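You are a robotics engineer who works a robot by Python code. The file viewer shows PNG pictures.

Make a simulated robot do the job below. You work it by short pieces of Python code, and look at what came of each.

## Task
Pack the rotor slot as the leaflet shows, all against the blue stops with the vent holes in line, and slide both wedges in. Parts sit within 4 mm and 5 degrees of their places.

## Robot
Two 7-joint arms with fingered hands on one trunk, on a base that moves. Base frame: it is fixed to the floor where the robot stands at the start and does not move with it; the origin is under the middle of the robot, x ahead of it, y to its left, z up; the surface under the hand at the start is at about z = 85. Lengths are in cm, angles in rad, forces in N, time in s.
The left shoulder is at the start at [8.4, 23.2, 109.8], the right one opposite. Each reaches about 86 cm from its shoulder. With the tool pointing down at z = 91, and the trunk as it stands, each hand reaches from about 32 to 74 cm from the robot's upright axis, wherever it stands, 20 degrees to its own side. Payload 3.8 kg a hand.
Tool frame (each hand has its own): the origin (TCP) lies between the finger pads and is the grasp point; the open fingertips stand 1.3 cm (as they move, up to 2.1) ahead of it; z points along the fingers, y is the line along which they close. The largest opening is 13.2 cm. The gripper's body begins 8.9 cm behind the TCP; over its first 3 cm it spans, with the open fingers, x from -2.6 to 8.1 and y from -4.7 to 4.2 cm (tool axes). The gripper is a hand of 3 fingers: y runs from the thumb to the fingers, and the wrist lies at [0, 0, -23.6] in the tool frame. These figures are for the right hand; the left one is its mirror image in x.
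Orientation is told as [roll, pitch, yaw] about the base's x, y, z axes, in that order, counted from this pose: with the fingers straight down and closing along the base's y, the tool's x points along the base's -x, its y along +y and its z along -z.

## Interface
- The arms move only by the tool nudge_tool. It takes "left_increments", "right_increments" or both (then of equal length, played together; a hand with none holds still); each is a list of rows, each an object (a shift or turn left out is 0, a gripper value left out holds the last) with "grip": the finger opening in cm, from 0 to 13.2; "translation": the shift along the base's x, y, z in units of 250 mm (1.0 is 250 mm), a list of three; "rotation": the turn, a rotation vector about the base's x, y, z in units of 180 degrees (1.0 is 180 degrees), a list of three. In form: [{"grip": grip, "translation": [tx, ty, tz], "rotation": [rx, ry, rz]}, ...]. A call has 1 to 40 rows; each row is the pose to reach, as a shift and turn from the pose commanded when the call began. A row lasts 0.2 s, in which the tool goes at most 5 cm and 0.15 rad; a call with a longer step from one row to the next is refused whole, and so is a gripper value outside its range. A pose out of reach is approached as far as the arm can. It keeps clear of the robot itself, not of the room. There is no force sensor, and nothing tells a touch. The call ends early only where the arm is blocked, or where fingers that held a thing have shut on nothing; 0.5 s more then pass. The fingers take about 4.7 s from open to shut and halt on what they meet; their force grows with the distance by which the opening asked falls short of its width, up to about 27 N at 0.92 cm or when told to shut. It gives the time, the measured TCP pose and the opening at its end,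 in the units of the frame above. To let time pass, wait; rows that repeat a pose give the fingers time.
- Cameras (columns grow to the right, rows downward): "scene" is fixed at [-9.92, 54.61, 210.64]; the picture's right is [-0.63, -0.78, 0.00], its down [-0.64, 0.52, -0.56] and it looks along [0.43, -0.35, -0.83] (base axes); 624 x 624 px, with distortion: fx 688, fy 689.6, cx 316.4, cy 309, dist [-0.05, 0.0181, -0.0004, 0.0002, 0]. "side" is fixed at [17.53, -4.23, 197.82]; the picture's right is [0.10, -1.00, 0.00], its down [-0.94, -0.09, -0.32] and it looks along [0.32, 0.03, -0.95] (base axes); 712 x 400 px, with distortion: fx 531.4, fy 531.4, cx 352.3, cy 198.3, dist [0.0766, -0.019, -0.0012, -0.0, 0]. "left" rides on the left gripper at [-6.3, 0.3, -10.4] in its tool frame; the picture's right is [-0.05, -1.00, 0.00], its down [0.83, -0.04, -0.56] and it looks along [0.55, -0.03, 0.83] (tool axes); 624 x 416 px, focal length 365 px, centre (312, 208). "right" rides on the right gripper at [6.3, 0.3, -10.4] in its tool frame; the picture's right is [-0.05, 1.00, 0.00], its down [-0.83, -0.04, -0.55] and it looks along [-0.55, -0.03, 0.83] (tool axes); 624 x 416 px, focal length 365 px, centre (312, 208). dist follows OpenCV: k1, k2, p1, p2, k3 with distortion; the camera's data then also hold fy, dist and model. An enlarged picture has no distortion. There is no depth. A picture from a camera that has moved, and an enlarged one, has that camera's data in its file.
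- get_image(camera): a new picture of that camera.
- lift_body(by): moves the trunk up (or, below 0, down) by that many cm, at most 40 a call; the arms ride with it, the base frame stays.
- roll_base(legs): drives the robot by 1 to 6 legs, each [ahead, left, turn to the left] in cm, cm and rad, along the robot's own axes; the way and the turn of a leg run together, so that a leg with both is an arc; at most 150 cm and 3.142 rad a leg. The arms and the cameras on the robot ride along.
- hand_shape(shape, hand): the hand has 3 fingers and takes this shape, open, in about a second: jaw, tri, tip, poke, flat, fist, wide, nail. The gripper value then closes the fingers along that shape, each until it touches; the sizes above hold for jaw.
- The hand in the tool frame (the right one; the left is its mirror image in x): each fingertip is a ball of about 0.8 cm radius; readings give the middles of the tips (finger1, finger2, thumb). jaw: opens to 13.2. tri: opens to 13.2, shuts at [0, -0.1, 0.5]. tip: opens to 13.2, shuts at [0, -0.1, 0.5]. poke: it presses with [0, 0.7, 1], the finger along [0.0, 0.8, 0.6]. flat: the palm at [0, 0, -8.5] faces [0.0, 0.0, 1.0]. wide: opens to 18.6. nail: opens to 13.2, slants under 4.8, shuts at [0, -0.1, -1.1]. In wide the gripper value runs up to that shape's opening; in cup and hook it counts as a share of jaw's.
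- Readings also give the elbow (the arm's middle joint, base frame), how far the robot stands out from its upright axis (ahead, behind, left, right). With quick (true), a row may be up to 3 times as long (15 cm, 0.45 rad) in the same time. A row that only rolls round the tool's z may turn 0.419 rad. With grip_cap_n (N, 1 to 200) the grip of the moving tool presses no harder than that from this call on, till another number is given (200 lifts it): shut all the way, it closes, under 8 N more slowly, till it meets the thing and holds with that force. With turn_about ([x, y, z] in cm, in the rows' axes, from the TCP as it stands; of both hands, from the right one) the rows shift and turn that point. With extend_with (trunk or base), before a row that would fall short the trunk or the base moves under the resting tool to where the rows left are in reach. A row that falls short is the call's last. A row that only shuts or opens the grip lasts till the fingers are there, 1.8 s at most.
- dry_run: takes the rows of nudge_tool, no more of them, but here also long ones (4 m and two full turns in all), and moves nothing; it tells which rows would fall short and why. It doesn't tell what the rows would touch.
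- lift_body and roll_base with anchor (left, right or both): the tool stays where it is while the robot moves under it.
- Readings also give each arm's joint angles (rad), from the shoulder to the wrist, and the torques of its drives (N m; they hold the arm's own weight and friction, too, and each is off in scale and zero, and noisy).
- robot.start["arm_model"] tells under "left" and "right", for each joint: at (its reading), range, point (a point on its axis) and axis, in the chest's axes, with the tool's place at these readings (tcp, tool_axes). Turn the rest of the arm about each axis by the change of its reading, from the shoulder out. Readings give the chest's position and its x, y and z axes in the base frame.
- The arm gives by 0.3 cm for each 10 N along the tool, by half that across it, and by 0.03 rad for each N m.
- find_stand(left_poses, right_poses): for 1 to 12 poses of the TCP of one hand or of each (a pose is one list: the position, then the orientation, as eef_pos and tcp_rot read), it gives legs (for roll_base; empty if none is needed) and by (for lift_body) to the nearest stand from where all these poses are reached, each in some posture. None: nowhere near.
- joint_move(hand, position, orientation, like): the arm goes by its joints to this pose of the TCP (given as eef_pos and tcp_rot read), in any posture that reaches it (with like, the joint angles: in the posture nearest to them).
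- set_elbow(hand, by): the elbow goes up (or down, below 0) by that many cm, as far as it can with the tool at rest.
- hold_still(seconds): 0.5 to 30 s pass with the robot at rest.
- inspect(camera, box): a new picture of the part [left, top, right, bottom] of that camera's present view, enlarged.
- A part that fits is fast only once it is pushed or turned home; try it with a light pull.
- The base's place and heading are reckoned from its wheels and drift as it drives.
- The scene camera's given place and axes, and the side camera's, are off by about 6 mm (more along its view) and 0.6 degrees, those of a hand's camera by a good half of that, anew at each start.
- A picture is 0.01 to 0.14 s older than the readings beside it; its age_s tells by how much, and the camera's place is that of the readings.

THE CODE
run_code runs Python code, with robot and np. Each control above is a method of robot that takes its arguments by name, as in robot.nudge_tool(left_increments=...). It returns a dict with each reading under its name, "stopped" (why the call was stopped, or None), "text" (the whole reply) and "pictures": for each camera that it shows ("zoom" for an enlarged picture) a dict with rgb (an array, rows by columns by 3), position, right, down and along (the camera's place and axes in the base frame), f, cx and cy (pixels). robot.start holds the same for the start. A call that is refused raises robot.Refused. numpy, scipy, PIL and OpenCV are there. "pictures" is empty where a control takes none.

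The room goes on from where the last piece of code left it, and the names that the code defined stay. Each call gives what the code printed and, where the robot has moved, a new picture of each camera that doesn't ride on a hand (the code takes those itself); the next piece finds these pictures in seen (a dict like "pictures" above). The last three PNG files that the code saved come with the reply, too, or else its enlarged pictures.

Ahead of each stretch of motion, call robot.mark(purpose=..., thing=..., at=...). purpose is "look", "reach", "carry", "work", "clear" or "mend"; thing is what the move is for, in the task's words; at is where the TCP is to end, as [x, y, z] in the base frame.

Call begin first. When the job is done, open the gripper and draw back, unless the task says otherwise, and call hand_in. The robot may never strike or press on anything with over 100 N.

Request:
begin()

```text
The code runs in /workdir/runs/start0.
time_s: 0.0
left_eef_pos: [51.73, 12.44, 109.49]
left_tcp_rot: [0.0, -0.002, 0.0]
left_gripper_width: 13.19
left_shape: jaw
left_fingertips: [[-1.16, 7.43, 0.52], [1.21, 7.42, 0.52], [-0.01, -7.52, 0.39]]
left_joint angles: [2.447, 1.018, -1.429, 1.45, -1.108, 1.799, -0.559]
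left_joint torques: [11.12, 3.61, 4.93, -3.37, 0.05, -0.08, -0.01]
left_elbow: [34.36, 35.51, 124.91]
right_eef_pos: [43.68, -25.72, 113.69]
right_tcp_rot: [0.0, -0.001, 0.0]
right_gripper_width: 13.18
right_shape: jaw
right_fingertips: [[1.22, 7.43, 0.45], [-1.22, 7.41, 0.57], [0.03, -7.43, 0.44]]
right_joint angles: [2.391, 1.419, -1.211, 1.721, 2.093, -2.011, -0.593]
right_joint torques: [10.86, -0.51, 4.71, -2.24, 0.04, -0.08, -0.03]
right_elbow: [27.15, -45.74, 123.52]
trunk travel left (down, up): [-38.2, 10.0]
robot x, y, heading: [-0.04, 0.17, 0.0]
stands out: [60.4, 28.0, 42.2, 52.8]
chest position: [3.88, 0.08, 108.14]
chest axes: [[0.8983, 0.0, -0.4393], [0.0, 1.0, 0.0], [0.4393, 0.0, 0.8983]]
at 0 s; pictures: scene, side
```

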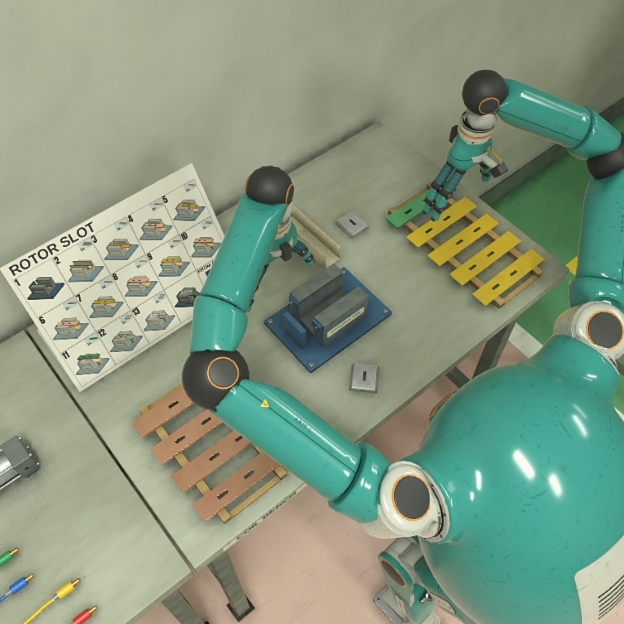

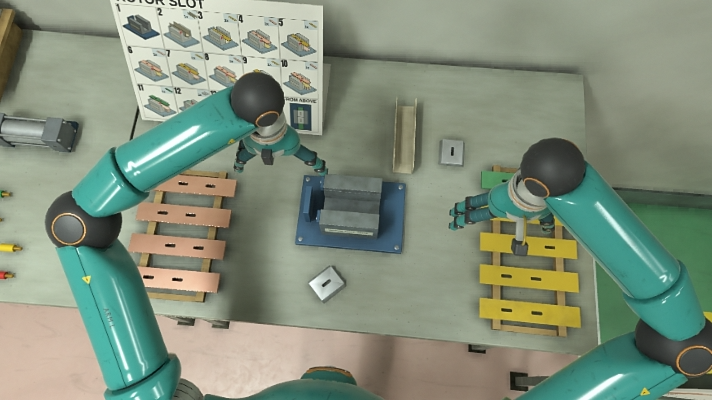

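```python
from PIL import Image
def sv(p,name):
    Image.fromarray(np.asarray(p['rgb']).astype(np.uint8)).save(name)
print(robot.start.keys())
a=robot.inspect(camera='scene',box=[0,160,240,400]); 
print(a['text']); print({k:(v if k!='rgb' else v.shape) for k,v in a['pictures']['zoom'].items()})
sv(a['pictures']['zoom'],'l1.png')
b=robot.inspect(camera='side',box=[105,0,335,140]); sv(b['pictures']['zoom'],'l2.png')
c=robot.get_image(camera='left'); sv(c['pictures']['left'],'l3.png')
```

```text
dict_keys(['stopped', 'text', 'time_s', 'left_eef_pos', 'left_tcp_rot', 'left_gripper_width', 'left_shape', 'left_fingertips', 'left_joint angles', 'left_joint torques', 'left_elbow', 'right_eef_pos', 'right_tcp_rot', 'right_gripper_width', 'right_shape', 'right_fingertips', 'right_joint angles', 'right_joint torques', 'right_elbow', 'trunk travel left (down, up)', 'robot x, y, heading', 'stands out', 'chest position', 'chest axes', 'pictures', 'arm_model'])
2.56 times; it has an f, cx and cy of its own
{'position': array([ -9.92,  54.61, 210.64]), 'right': array([-0.632, -0.775,  0.   ]), 'down': array([-0.6418,  0.5234, -0.5605]), 'along': array([ 0.4344, -0.3542, -0.8282]), 'f': 1761.0, 'cx': 819.7, 'cy': 386.9, 'age_s': 0.04, 'rgb': (624, 624, 3)}
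at 0 s; pictures: l1.png, l2.png, l3.png
```

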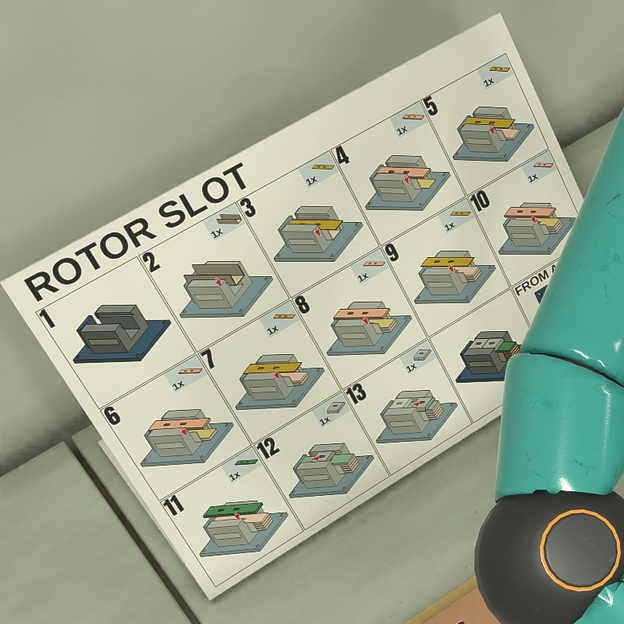

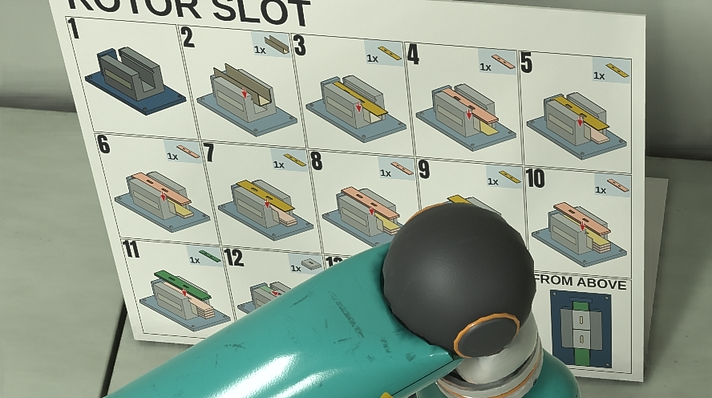

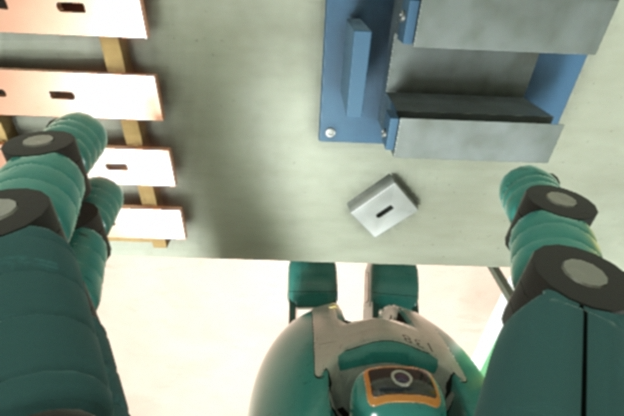

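```python
def zoom(cam,box,name=None,scale=1):
    a=robot.inspect(camera=cam,box=box); p=a['pictures']['zoom']
    if name:
        im=Image.fromarray(np.asarray(p['rgb']).astype(np.uint8))
        if scale!=1: im=im.resize((int(im.width*scale),int(im.height*scale)),Image.LANCZOS)
        im.save(name)
    return p
zoom('scene',[60,290,160,390],'l1.png',1.5)
zoom('scene',[120,245,220,345],'l2.png',1.5)
zoom('side',[230,60,330,140],'l3.png',1.5)
```

```text
at 0 s; pictures: l1.png, l2.png, l3.png
```

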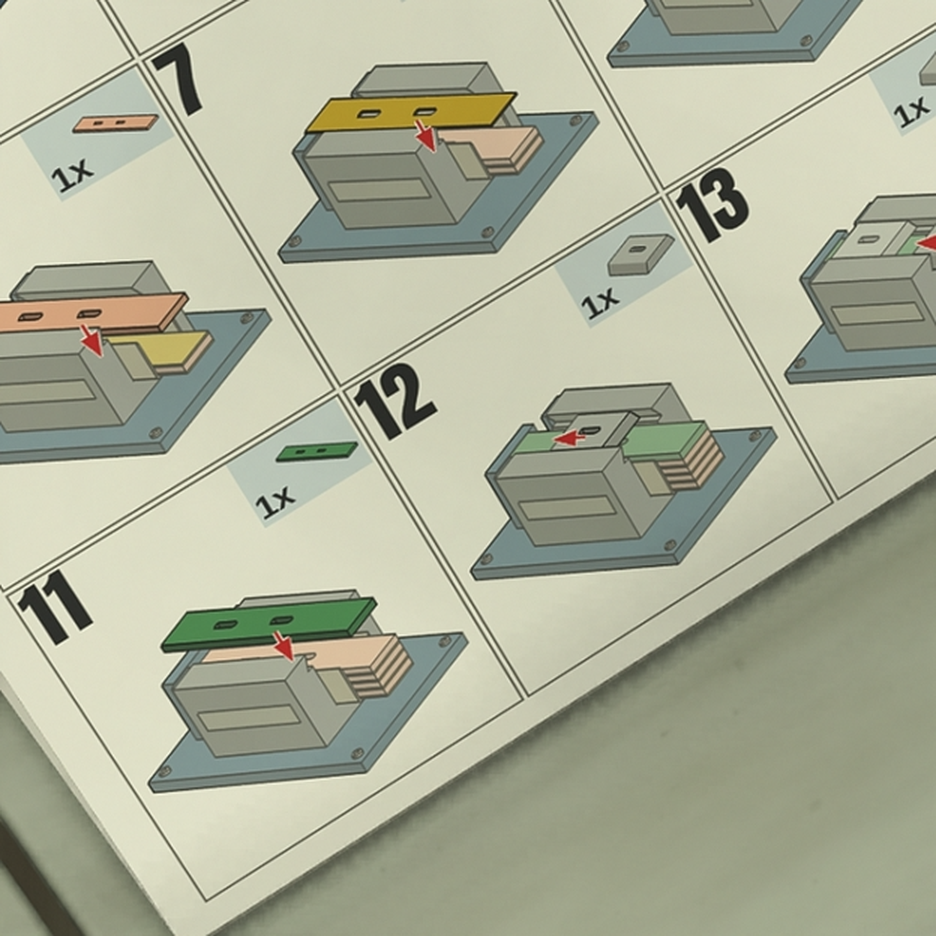

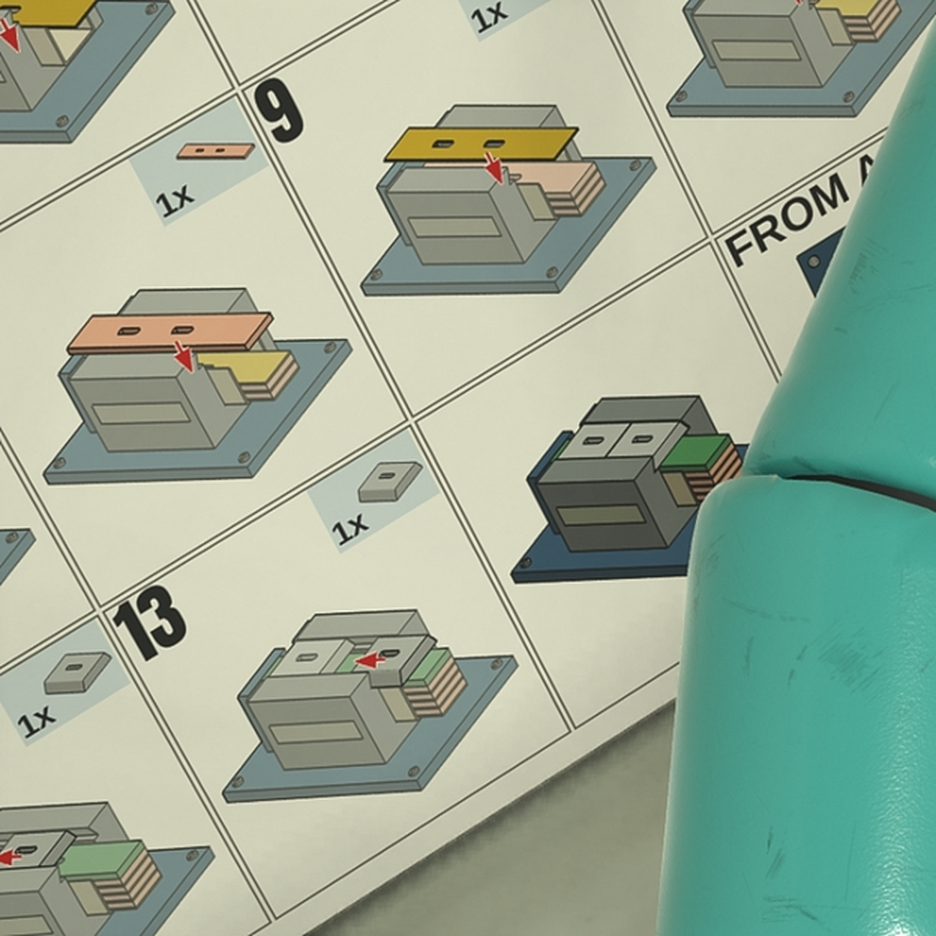

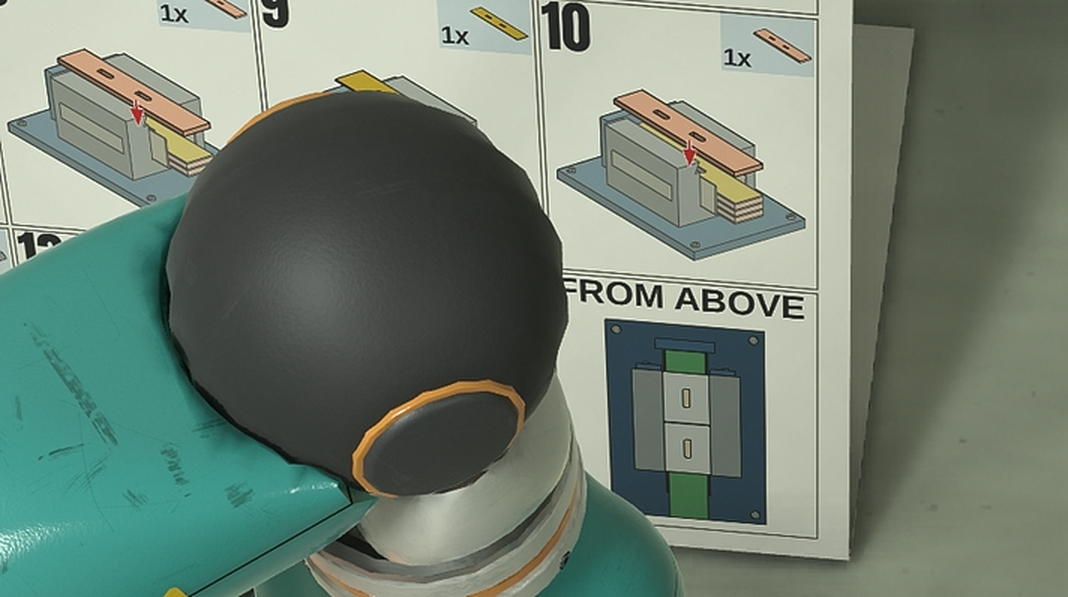

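```python
zoom('side',[112,0,212,56],'l1.png',1.5)
zoom('side',[200,5,325,70],'l2.png',1.5)
zoom('side',[120,50,240,120],'l3.png',1.5)
```

```text
at 0 s; pictures: l1.png, l2.png, l3.png
```

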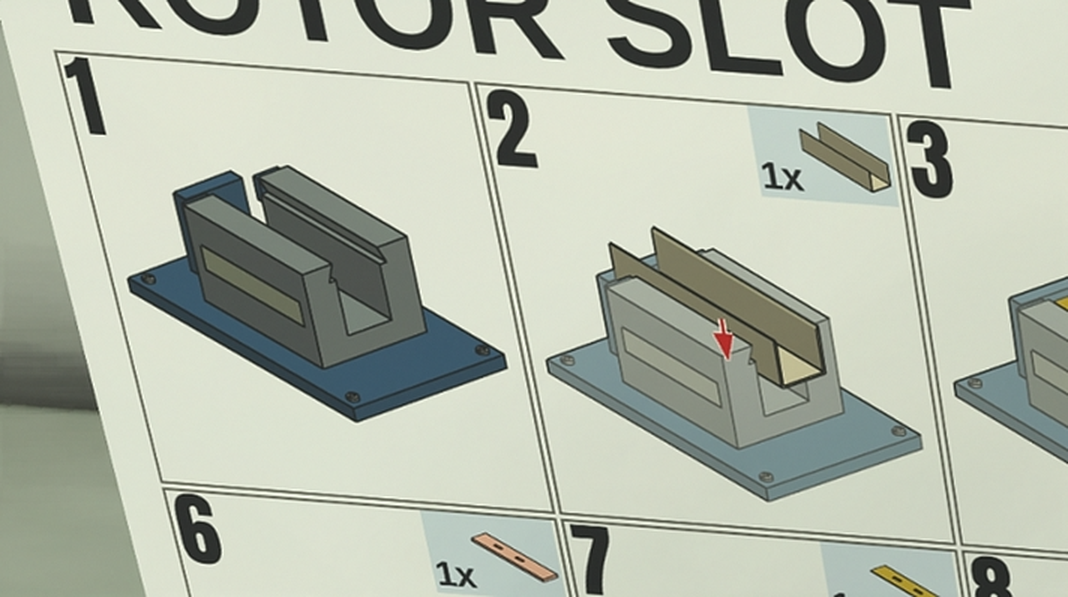

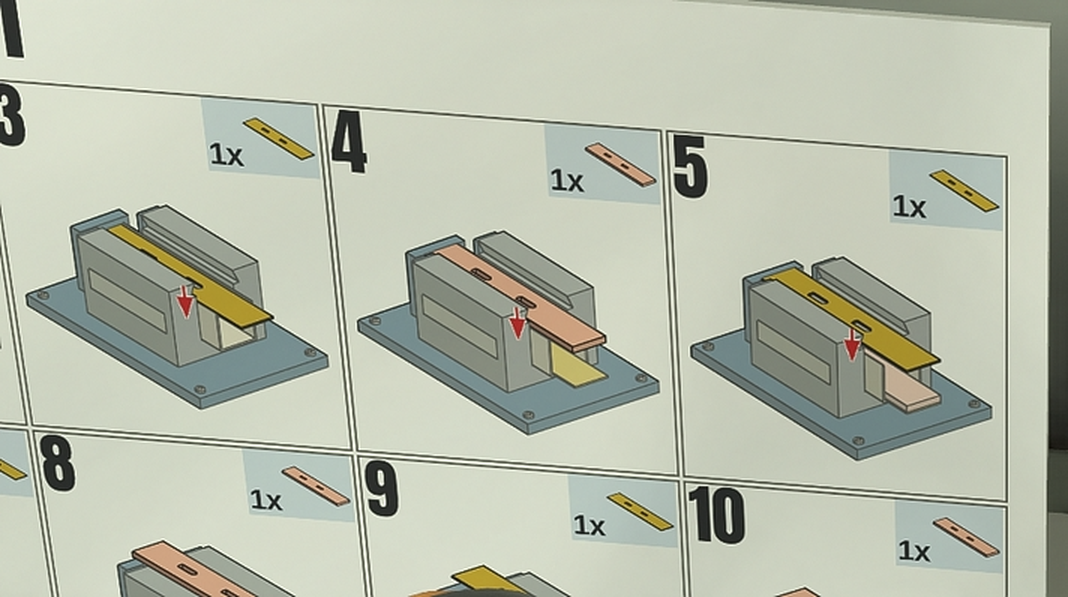

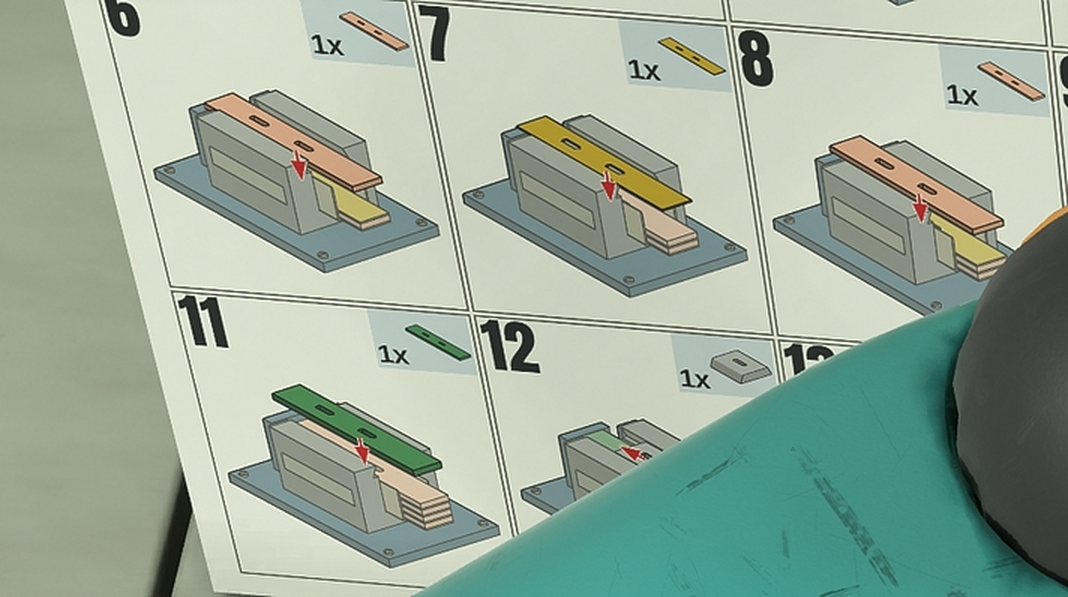

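```python
zf=zoom('side',[282,160,422,262],'l1.png',1.5)
zs=zoom('scene',[258,250,398,390],'l2.png',1.5)
c=robot.get_image(camera='right'); sv(c['pictures']['right'],'l3.png')
```

```text
at 0 s; pictures: l1.png, l2.png, l3.png
```

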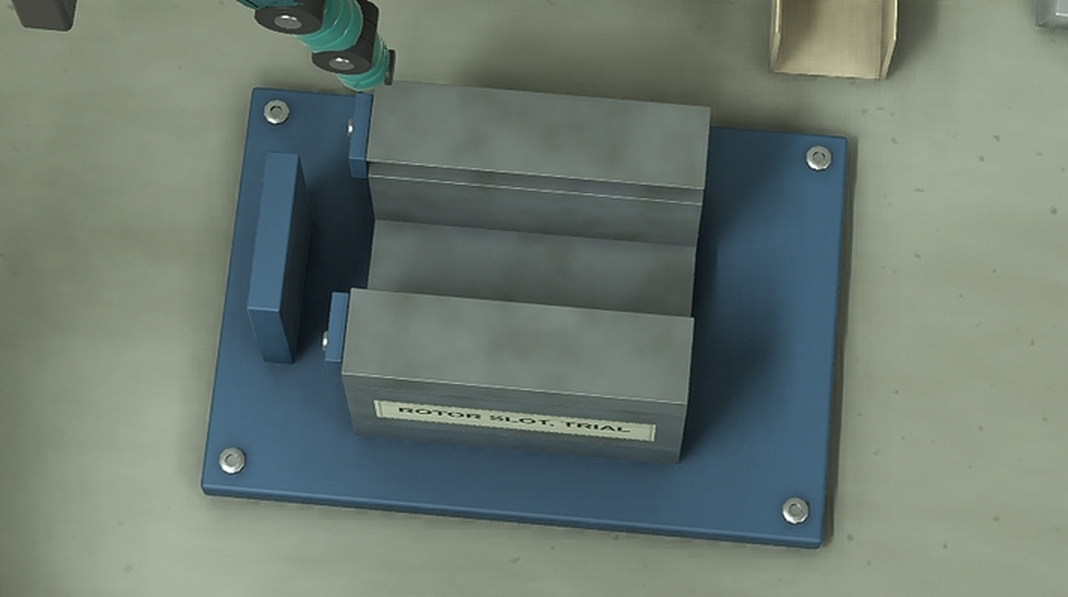

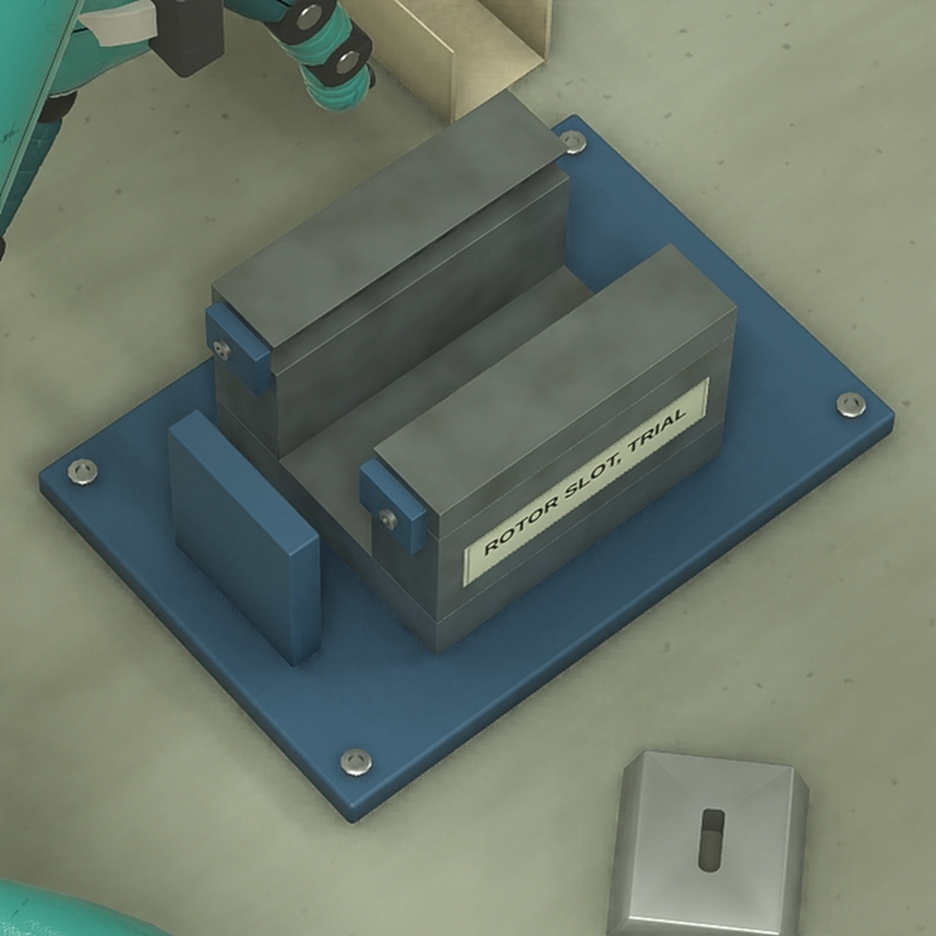

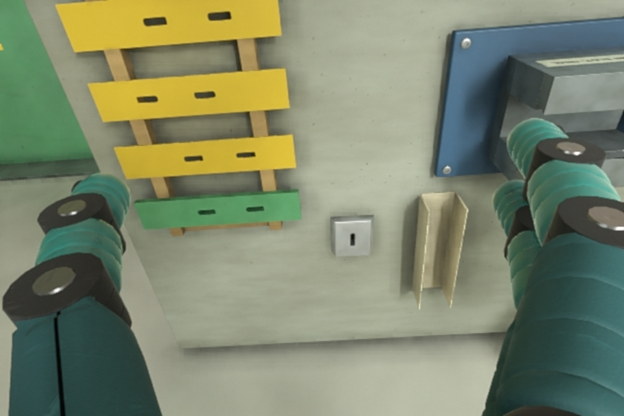

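```python
zr=zoom('side',[450,160,610,345],'l1.png',2)
zl=zoom('side',[110,160,260,310],'l2.png',2)
zr2=zoom('scene',[385,165,550,330],'l3.png',1.5)
print(zr['rgb'].shape,zl['rgb'].shape)
```

```text
(398, 712, 3) (398, 712, 3)
at 0 s; pictures: l1.png, l2.png, l3.png
```

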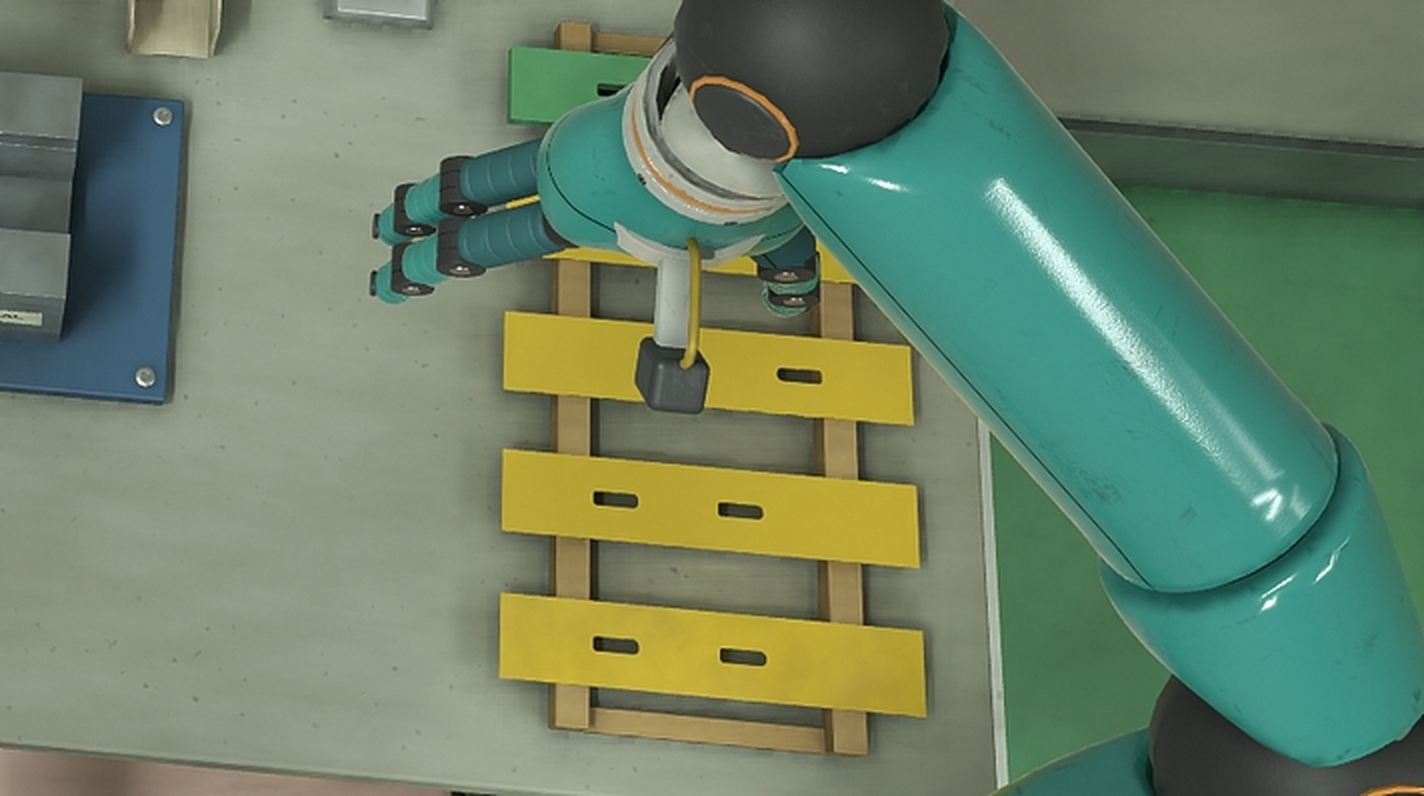

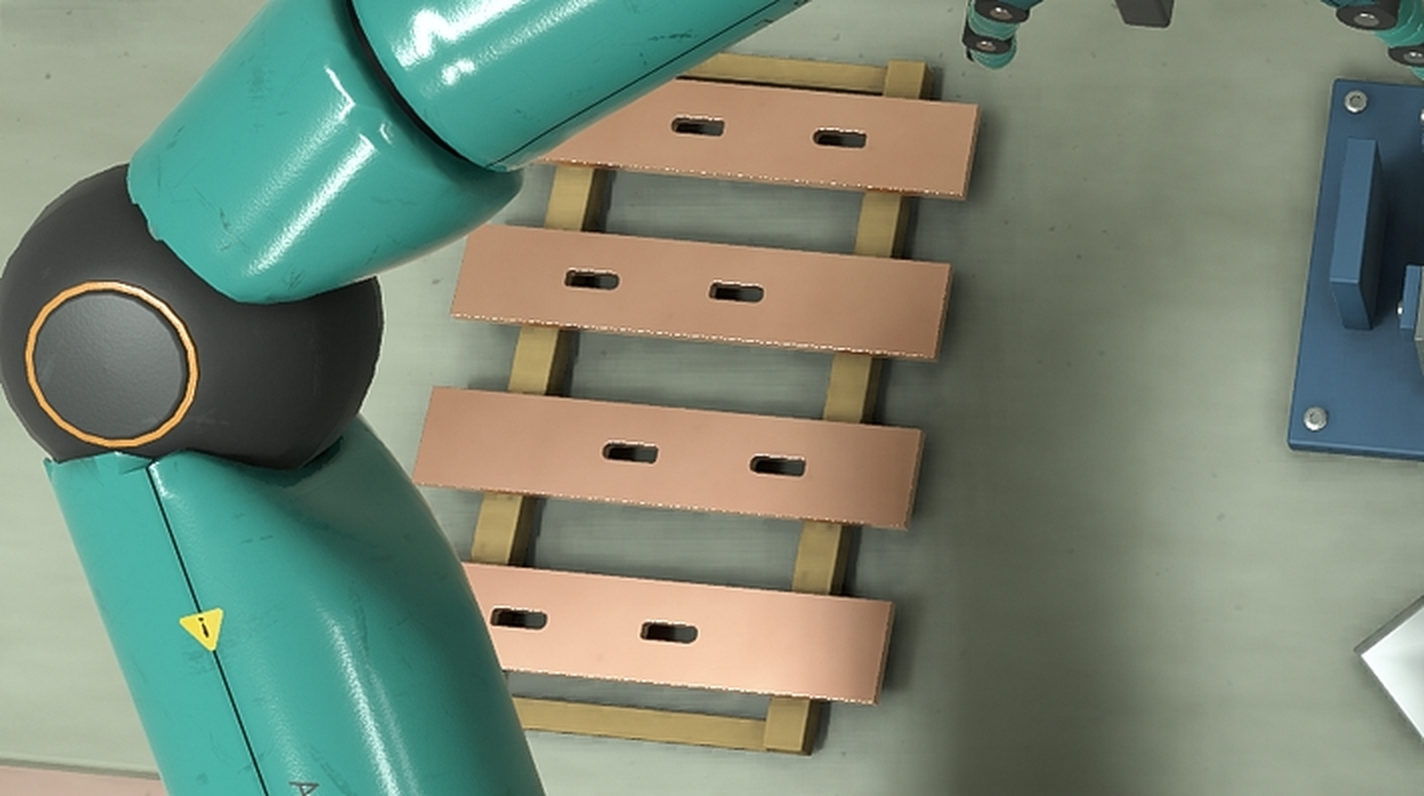

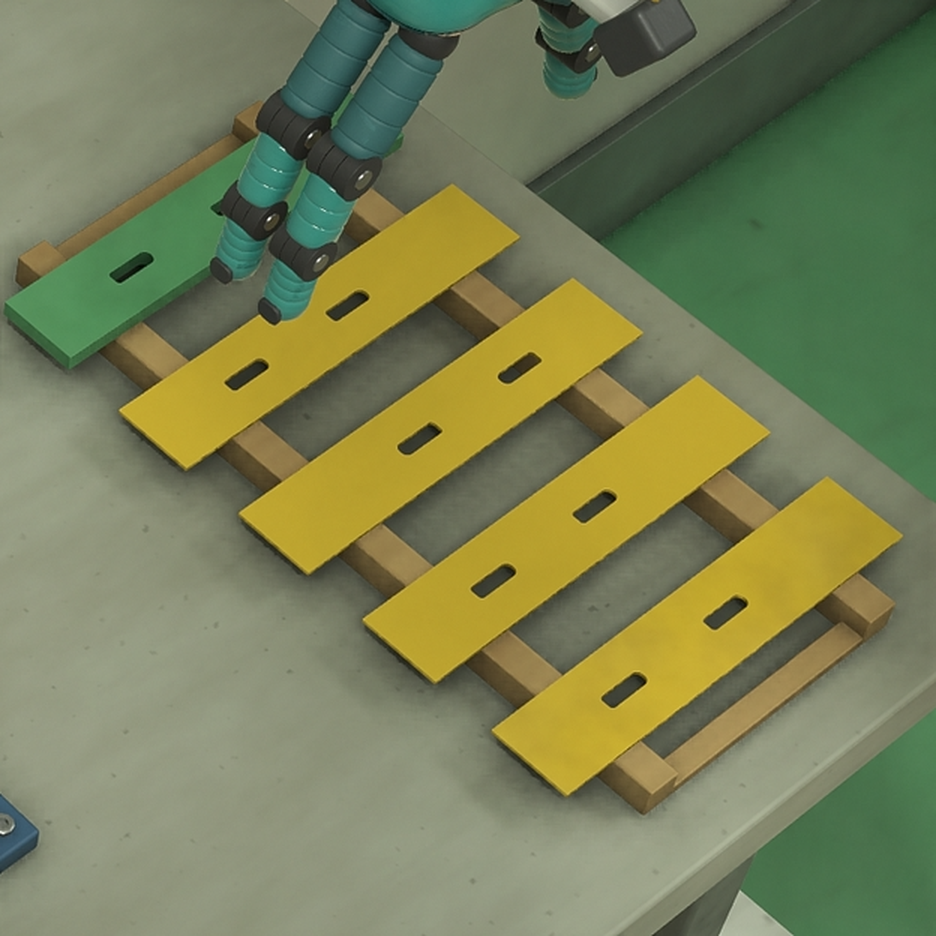

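```python
zn=zoom('side',[360,92,500,180],'l1.png',1.5)
zn2=zoom('scene',[280,190,380,290],'l2.png',1.5)
zl2=zoom('scene',[125,370,295,540],'l3.png',1.5)
```

```text
at 0 s; pictures: l1.png, l2.png, l3.png
```

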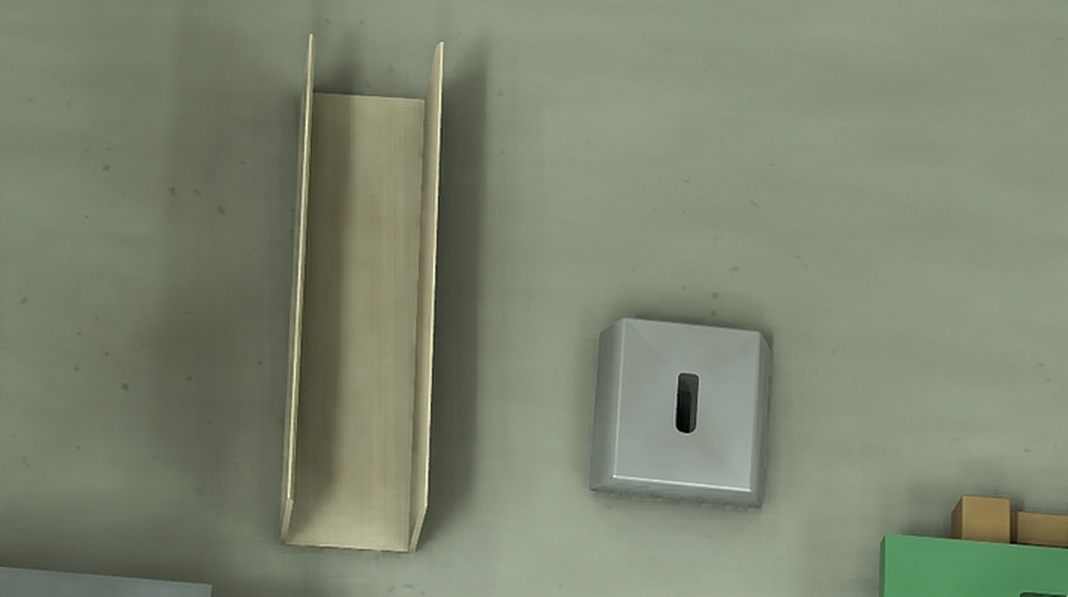

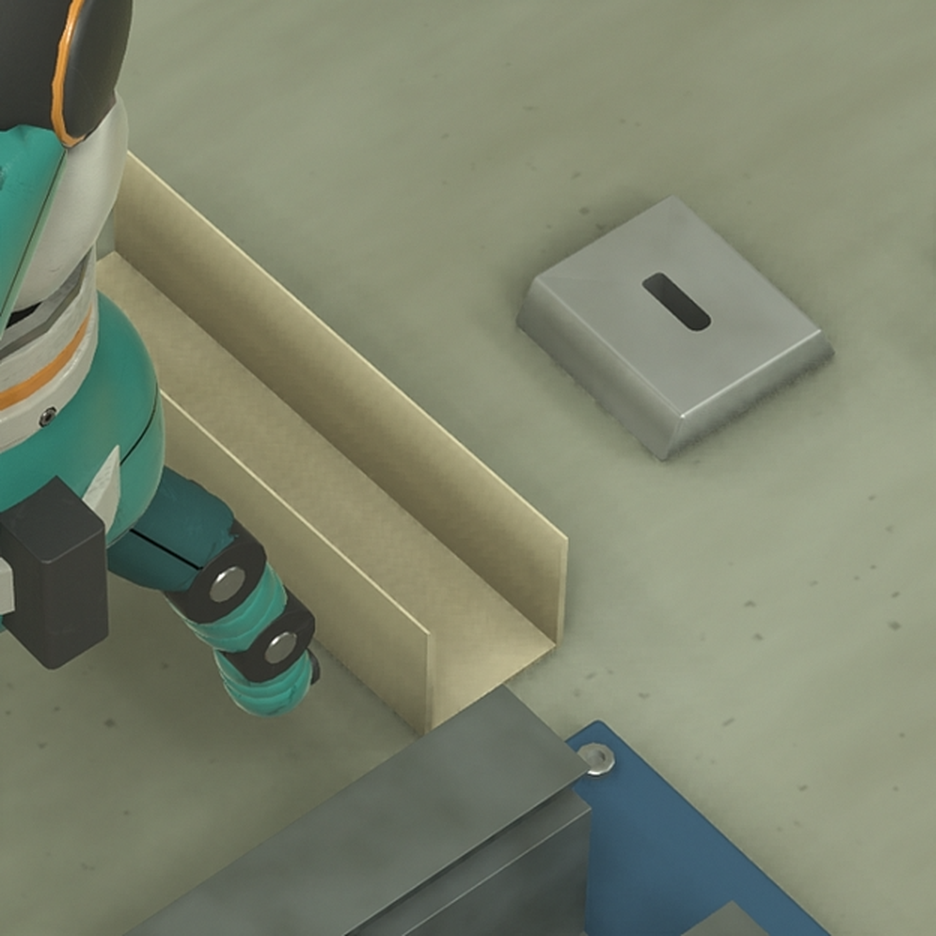

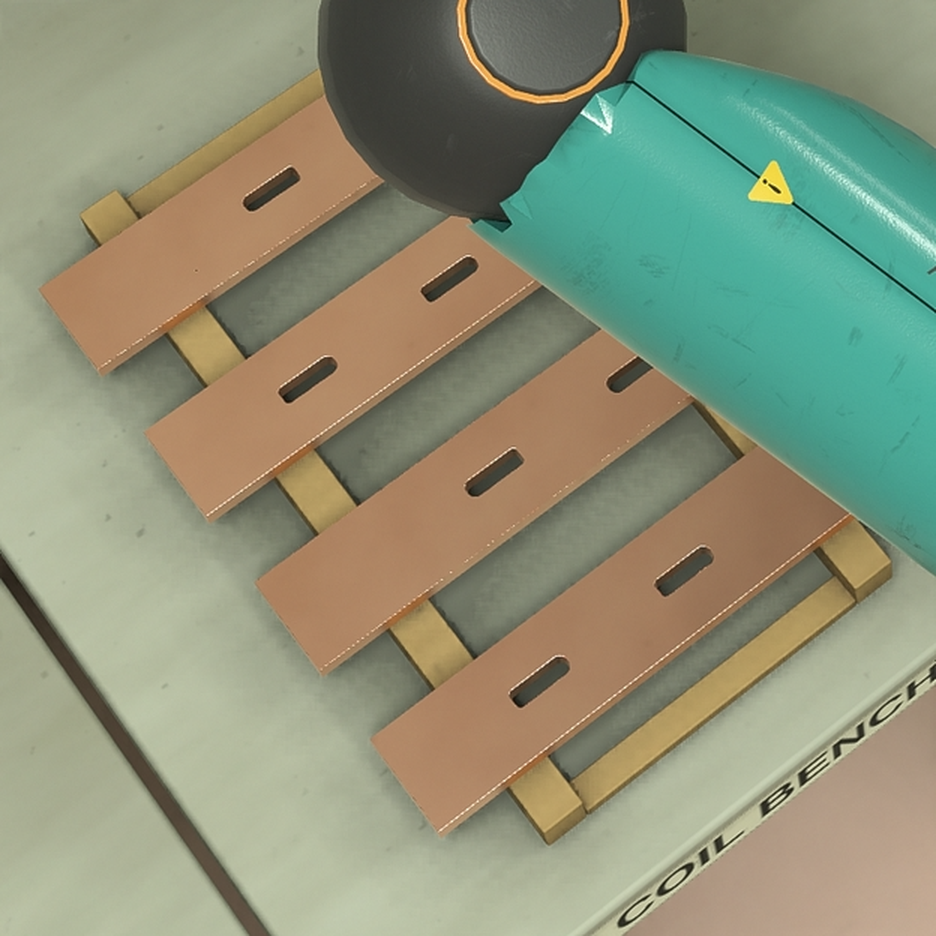

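```python
def ray(p,u,v,s=1):
    u=(u+0.5)/s-0.5; v=(v+0.5)/s-0.5
    d=np.array(p['along'])+np.array(p['right'])*(u-p['cx'])/p['f']+np.array(p['down'])*(v-p['cy'])/p.get('fy',p['f'])
    return np.array(p['position'],float),d/np.linalg.norm(d)
def onz(p,u,v,z,s=1):
    o,d=ray(p,u,v,s); return o+d*(z-o[2])/d[2]
def proj(p,X,s=1):
    d=np.asarray(X,float)-np.array(p['position'])
    z=d@np.array(p['along'])
    u=p['cx']+p['f']*(d@np.array(p['right']))/z; v=p['cy']+p.get('fy',p['f'])*(d@np.array(p['down']))/z
    return np.stack([(u+0.5)*s-0.5,(v+0.5)*s-0.5],-1)
def tri(rays):
    A=np.zeros((3,3));b=np.zeros(3)
    for o,d in rays:
        M=np.eye(3)-np.outer(d,d);A+=M;b+=M@o
    X=np.linalg.solve(A,b)
    return X,[float(np.linalg.norm(np.cross(X-o,d))) for o,d in rays]
np.set_printoptions(precision=2,suppress=True,linewidth=150)
pts={'s_fl':((276,111),(82,471)),'s_fr':((818,157),(573,142)),'s_nl':((232,460),(356,762)),'s_nr':((795,510),(851,404)),
'n_il':((351,289),(374,449)),'n_ir':((694,318),(670,244)),'n_ol':((342,374),(440,514)),'n_or':((688,405),(737,307)),
'f_or':((710,108),(506,89)),'f_il':((366,161),(274,348)),'f_ir':((704,189),(569,148)),
'st_fl':((267,153),(168,428)),'st_fr':((298,154),(197,411)),'st_nr':((279,310),(319,537)),'st_nl':((248,307),(290,556)),
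'fl_fl':((375,220),(280,459)),'fl_fr':((697,247),(565,266)),'led_l':((369,176),(277,372)),'led_r':((702,204),(569,175)),
'b_nl':((353,435),(438,654)),'b_nr':((679,463),(722,457))}
for k,(a,b) in pts.items():
    X,e=tri([ray(zf,*a,1.5),ray(zs,*b,1.5)]); print(k,X,np.round(e,2))
pts2={'lin_nr_top':((427,507),(567,538)),'lin_nl_top':((290,498),(429,633)),'lin_nr_bot':((414,551),(557,646)),
'w_fl':((623,319),(536,278)),'w_fr':((760,331),(672,196)),'w_nl':((614,476),(682,417)),'w_nr':((751,490),(820,331)),'w_nlb':((590,490),(664,461)),'w_nrb':((762,507),(834,353))}
for k,(a,b) in pts2.items():
    X,e=tri([ray(zn,*a,1.5),ray(zn2,*b,1.5)]); print(k,X,np.round(e,2))
pts3={'y1_fl':((501,593),(492,732)),'y1_nl':((499,677),(567,793)),'y1_fr':((924,631),(827,477)),'y1_nr':((927,716),(902,537)),
'y2_fl':((503,449),(363,620)),'y2_nl':((502,530),(435,680)),'y2_fr':((917,486),(698,376)),'y2_nr':((920,568),(769,432)),
'y3_fl':((505,311),(239,513)),'y3_nl':((504,389),(308,571)),'y3_fr':((911,347),(574,279)),'y3_nr':((914,425),(642,332)),
'g_fl':((511,47),(4,304)),'g_nl':((510,120),(69,358))}
for k,(a,b) in pts3.items():
    X,e=tri([ray(zr,*a,2),ray(zr2,*b,1.5)]); print(k,X,np.round(e,2))
pts4={'c3_fl':((469,224),(145,433)),'c3_nl':((451,315),(210,514)),'c2_fl':((434,386),(255,582)),'c2_nl':((414,482),(323,669)),
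'c2_h':((630,452),(494,472)),'c1_h1':((519,618),(539,681)),'c1_h2':((669,632),(683,571)),'c3_h1':((592,279),(307,379)),'c3_h2':((736,292),(449,278)),'c4_h':((698,126),(271,188))}
for k,(a,b) in pts4.items():
    X,e=tri([ray(zl,*a,2),ray(zl2,*b,1.5)]); print(k,X,np.round(e,2))
print(robot.start['arm_model'])
```

```text
s_fl [60.14 10.22 84.13] [0.33 0.33]
s_fr [ 60.21 -11.02  84.26] [0.31 0.31]
s_nl [45.97 10.12 84.15] [0.3 0.3]
s_nr [ 46.07 -11.1   84.32] [0.32 0.32]
n_il [50.54  5.67 92.43] [0.28 0.28]
n_ir [50.66 -6.56 92.39] [0.3 0.3]
n_ol [47.38  5.62 92.49] [0.3 0.3]
n_or [47.47 -6.6  92.39] [0.32 0.32]
f_or [58.68 -6.5  92.42] [0.31 0.31]
f_il [55.44  5.7  92.4 ] [0.31 0.31]
f_ir [55.54 -6.53 92.44] [0.32 0.32]
st_fl [55.99  9.51 90.83] [0.34 0.34]
st_fr [56.06  8.37 90.68] [0.28 0.28]
st_nr [50.01  8.32 90.67] [0.26 0.26]
st_nl [50.02  9.44 90.69] [0.27 0.27]
fl_fl [55.34  5.67 86.16] [0.32 0.32]
fl_fr [55.51 -6.6  85.91] [0.31 0.31]
led_l [55.35  5.65 91.1 ] [0.33 0.33]
led_r [55.46 -6.53 91.07] [0.33 0.33]
b_nl [47.31  5.68 84.34] [0.28 0.28]
b_nr [47.56 -6.67 83.68] [0.25 0.25]
lin_nr_top [ 64.3  -13.51  86.98] [0.37 0.37]
lin_nl_top [64.19 -8.97 86.94] [0.36 0.36]
lin_nr_bot [ 64.53 -13.54  82.43] [0.37 0.37]
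w_fl [ 73.18 -20.09  84.08] [0.38 0.38]
w_fr [ 73.3  -24.88  83.81] [0.36 0.36]
w_nl [ 67.32 -20.05  83.94] [0.37 0.37]
w_nr [ 67.25 -24.71  83.96] [0.37 0.37]
w_nlb [ 67.23 -19.42  82.76] [0.36 0.36]
w_nrb [ 67.26 -25.35  82.61] [0.39 0.39]
y1_fl [ 36.86 -29.14  84.57] [0.32 0.32]
y1_nl [ 32.77 -29.02  85.  ] [0.35 0.35]
y1_fr [ 37.05 -49.64  84.55] [0.38 0.38]
y1_nr [ 32.99 -49.63  84.52] [0.38 0.38]
y2_fl [ 44.03 -29.09  84.65] [0.33 0.33]
y2_nl [ 39.94 -29.05  84.86] [0.36 0.36]
y2_fr [ 44.19 -49.58  84.57] [0.37 0.37]
y2_nr [ 40.12 -49.49  84.71] [0.41 0.41]
y3_fl [ 51.19 -29.05  84.66] [0.33 0.33]
y3_nl [ 47.1  -29.02  84.83] [0.37 0.37]
y3_fr [ 51.35 -49.59  84.5 ] [0.37 0.37]
y3_nr [ 47.3  -49.5   84.67] [0.41 0.41]
g_fl [ 65.63 -29.03  84.97] [0.37 0.37]
g_nl [ 61.46 -28.98  85.19] [0.41 0.41]
c3_fl [50.68 46.57 84.94] [0.28 0.28]
c3_nl [46.65 46.39 84.97] [0.26 0.26]
c2_fl [43.63 46.49 84.77] [0.26 0.26]
c2_nl [39.54 46.36 84.79] [0.24 0.24]
c2_h [41.62 37.77 84.98] [0.27 0.27]
c1_h1 [34.46 40.84 84.86] [0.26 0.26]
c1_h2 [34.49 34.72 84.9 ] [0.27 0.27]
c3_h1 [48.84 40.96 84.8 ] [0.28 0.28]
c3_h2 [48.83 34.81 84.93] [0.29 0.29]
c4_h [55.99 37.87 84.9 ] [0.31 0.31]
{'left': {'at': [2.4466, 1.01665, -1.42977, 1.44985, -1.10759, 1.79891, -0.55833], 'range': [[-1.15192, 2.96706], [-0.40143, 2.56563], [-2.56563, 2.56563], [0.03491, 2.51327], [-2.86234, 2.86234], [-2.00713, 2.00713], [-3.00197, 3.00197]], 'point': [[2.0, 17.39, 0.0], [3.31, 23.22, 3.45], [7.98, 27.64, 10.67], [19.79, 35.31, 28.55], [24.56, 29.11, 34.72], [31.94, 12.4, 43.43], [34.36, 12.39, 38.49]], 'axis': [[0.0, -0.9553, -0.2955], [-0.7681, -0.1892, 0.6118], [-0.4828, -0.4564, -0.7474], [0.8196, 0.0652, -0.5693], [-0.3646, 0.8258, -0.4303], [0.7617, 0.5303, 0.3724], [-0.4393, 0.0002, 0.8983]], 'slides':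 [False, False, False, False, False, False, False], 'tcp': [42.33, 12.39, 22.2], 'tool_axes': [[-0.8983, -0.0006, -0.4393], [-0.0004, 1.0, -0.0005], [0.4393, -0.0002, -0.8983]]}, 'right': {'at': [2.3918, 1.41948, -1.21056, 1.72072, 2.09282, -2.0101, -0.59324], 'range': [[-1.15192, 2.96706], [-0.40143, 2.56563], [-2.56563, 2.56563], [0.03491, 2.51327], [-2.86234, 2.86234], [-2.00713, 2.00713], [-3.00197, 3.00197]], 'point': [[2.0, -17.39, 0.0], [3.39, -23.25, 3.37], [6.26, -30.65, 8.9], [13.91, -46.02, 23.84], [17.47, -40.83, 31.58], [22.89, -25.65, 43.81], [25.3, -25.65, 38.87]], 'axis': [[0.0, -0.9553, 0.2955], [0.7319, -0.2014, -0.651], [0.2972, -0.7654, 0.5709], [-0.901, -0.027, 0.4329], [0.268, 0.7502, 0.6046], [0.7449, -0.5593, 0.3638], [0.4391, 0.0004, -0.8984]], 'slides': [False, False, False, False, False, False, False], 'tcp': [33.27, -25.64, 22.58], 'tool_axes': [[-0.8984, 0.0003, -0.4391], [0.0002, 1.0, 0.0005], [0.4391, 0.0004, -0.8984]]}}
at 0 s; pictures: none, as the robot has not moved
```

```python
hl=zoom('left',[300,0,624,250],'l1.png',2)
hr=zoom('right',[312,10,624,320],'l2.png',2)
hr2=zoom('right',[40,0,390,260],'l3.png',2)
for p in (hl,hr,hr2): print({k:(v if k!='rgb' else v.shape) for k,v in p.items()})
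L0=robot.get_image(camera='left'); R0=robot.get_image(camera='right')
print(L0['text']); print(L0.keys())
np.set_printoptions(precision=4)
for p in (L0['pictures']['left'],R0['pictures']['right']): print({k:(v if k!='rgb' else v.shape) for k,v in p.items()})
np.set_printoptions(precision=2)
```

```text
{'position': array([ 58.03,  12.75, 119.97]), 'right': array([ 0.05, -1.  ,  0.  ]), 'down': array([-0.83, -0.04,  0.56]), 'along': array([-0.55, -0.03, -0.83]), 'f': 607.7, 'cx': 104.8, 'cy': 346.1, 'age_s': 0.051, 'rgb': (416, 624, 3)}
{'position': array([ 37.42, -25.34, 124.1 ]), 'right': array([ 0.05,  1.  , -0.  ]), 'down': array([ 0.83, -0.04,  0.55]), 'along': array([ 0.55, -0.03, -0.83]), 'f': 490.1, 'cx': 205.3, 'cy': 265.7, 'age_s': 0.042, 'rgb': (416, 624, 3)}
{'position': array([ 37.42, -25.34, 124.1 ]), 'right': array([ 0.05,  1.  , -0.  ]), 'down': array([ 0.83, -0.04,  0.55]), 'along': array([ 0.55, -0.03, -0.83]), 'f': 584.4, 'cx': 467.2, 'cy': 332.8, 'age_s': 0.042, 'rgb': (416, 624, 3)}
taken
dict_keys(['stopped', 'text', 'taken', 'pictures'])
{'position': array([ 58.03,  12.75, 119.97]), 'right': array([ 0.0524, -0.9986,  0.0006]), 'down': array([-0.8304, -0.0433,  0.5555]), 'along': array([-0.5547, -0.0297, -0.8315]), 'f': 365.2, 'cx': 312.0, 'cy': 208.0, 'age_s': 0.051, 'rgb': (416, 624, 3)}
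{'position': array([ 37.42, -25.34, 124.1 ]), 'right': array([ 0.0523,  0.9986, -0.0005]), 'down': array([ 0.8311, -0.0432,  0.5543]), 'along': array([ 0.5535, -0.0293, -0.8323]), 'f': 365.2, 'cx': 312.0, 'cy': 208.0, 'age_s': 0.042, 'rgb': (416, 624, 3)}
at 0 s; pictures: l1.png, l2.png, l3.png
```

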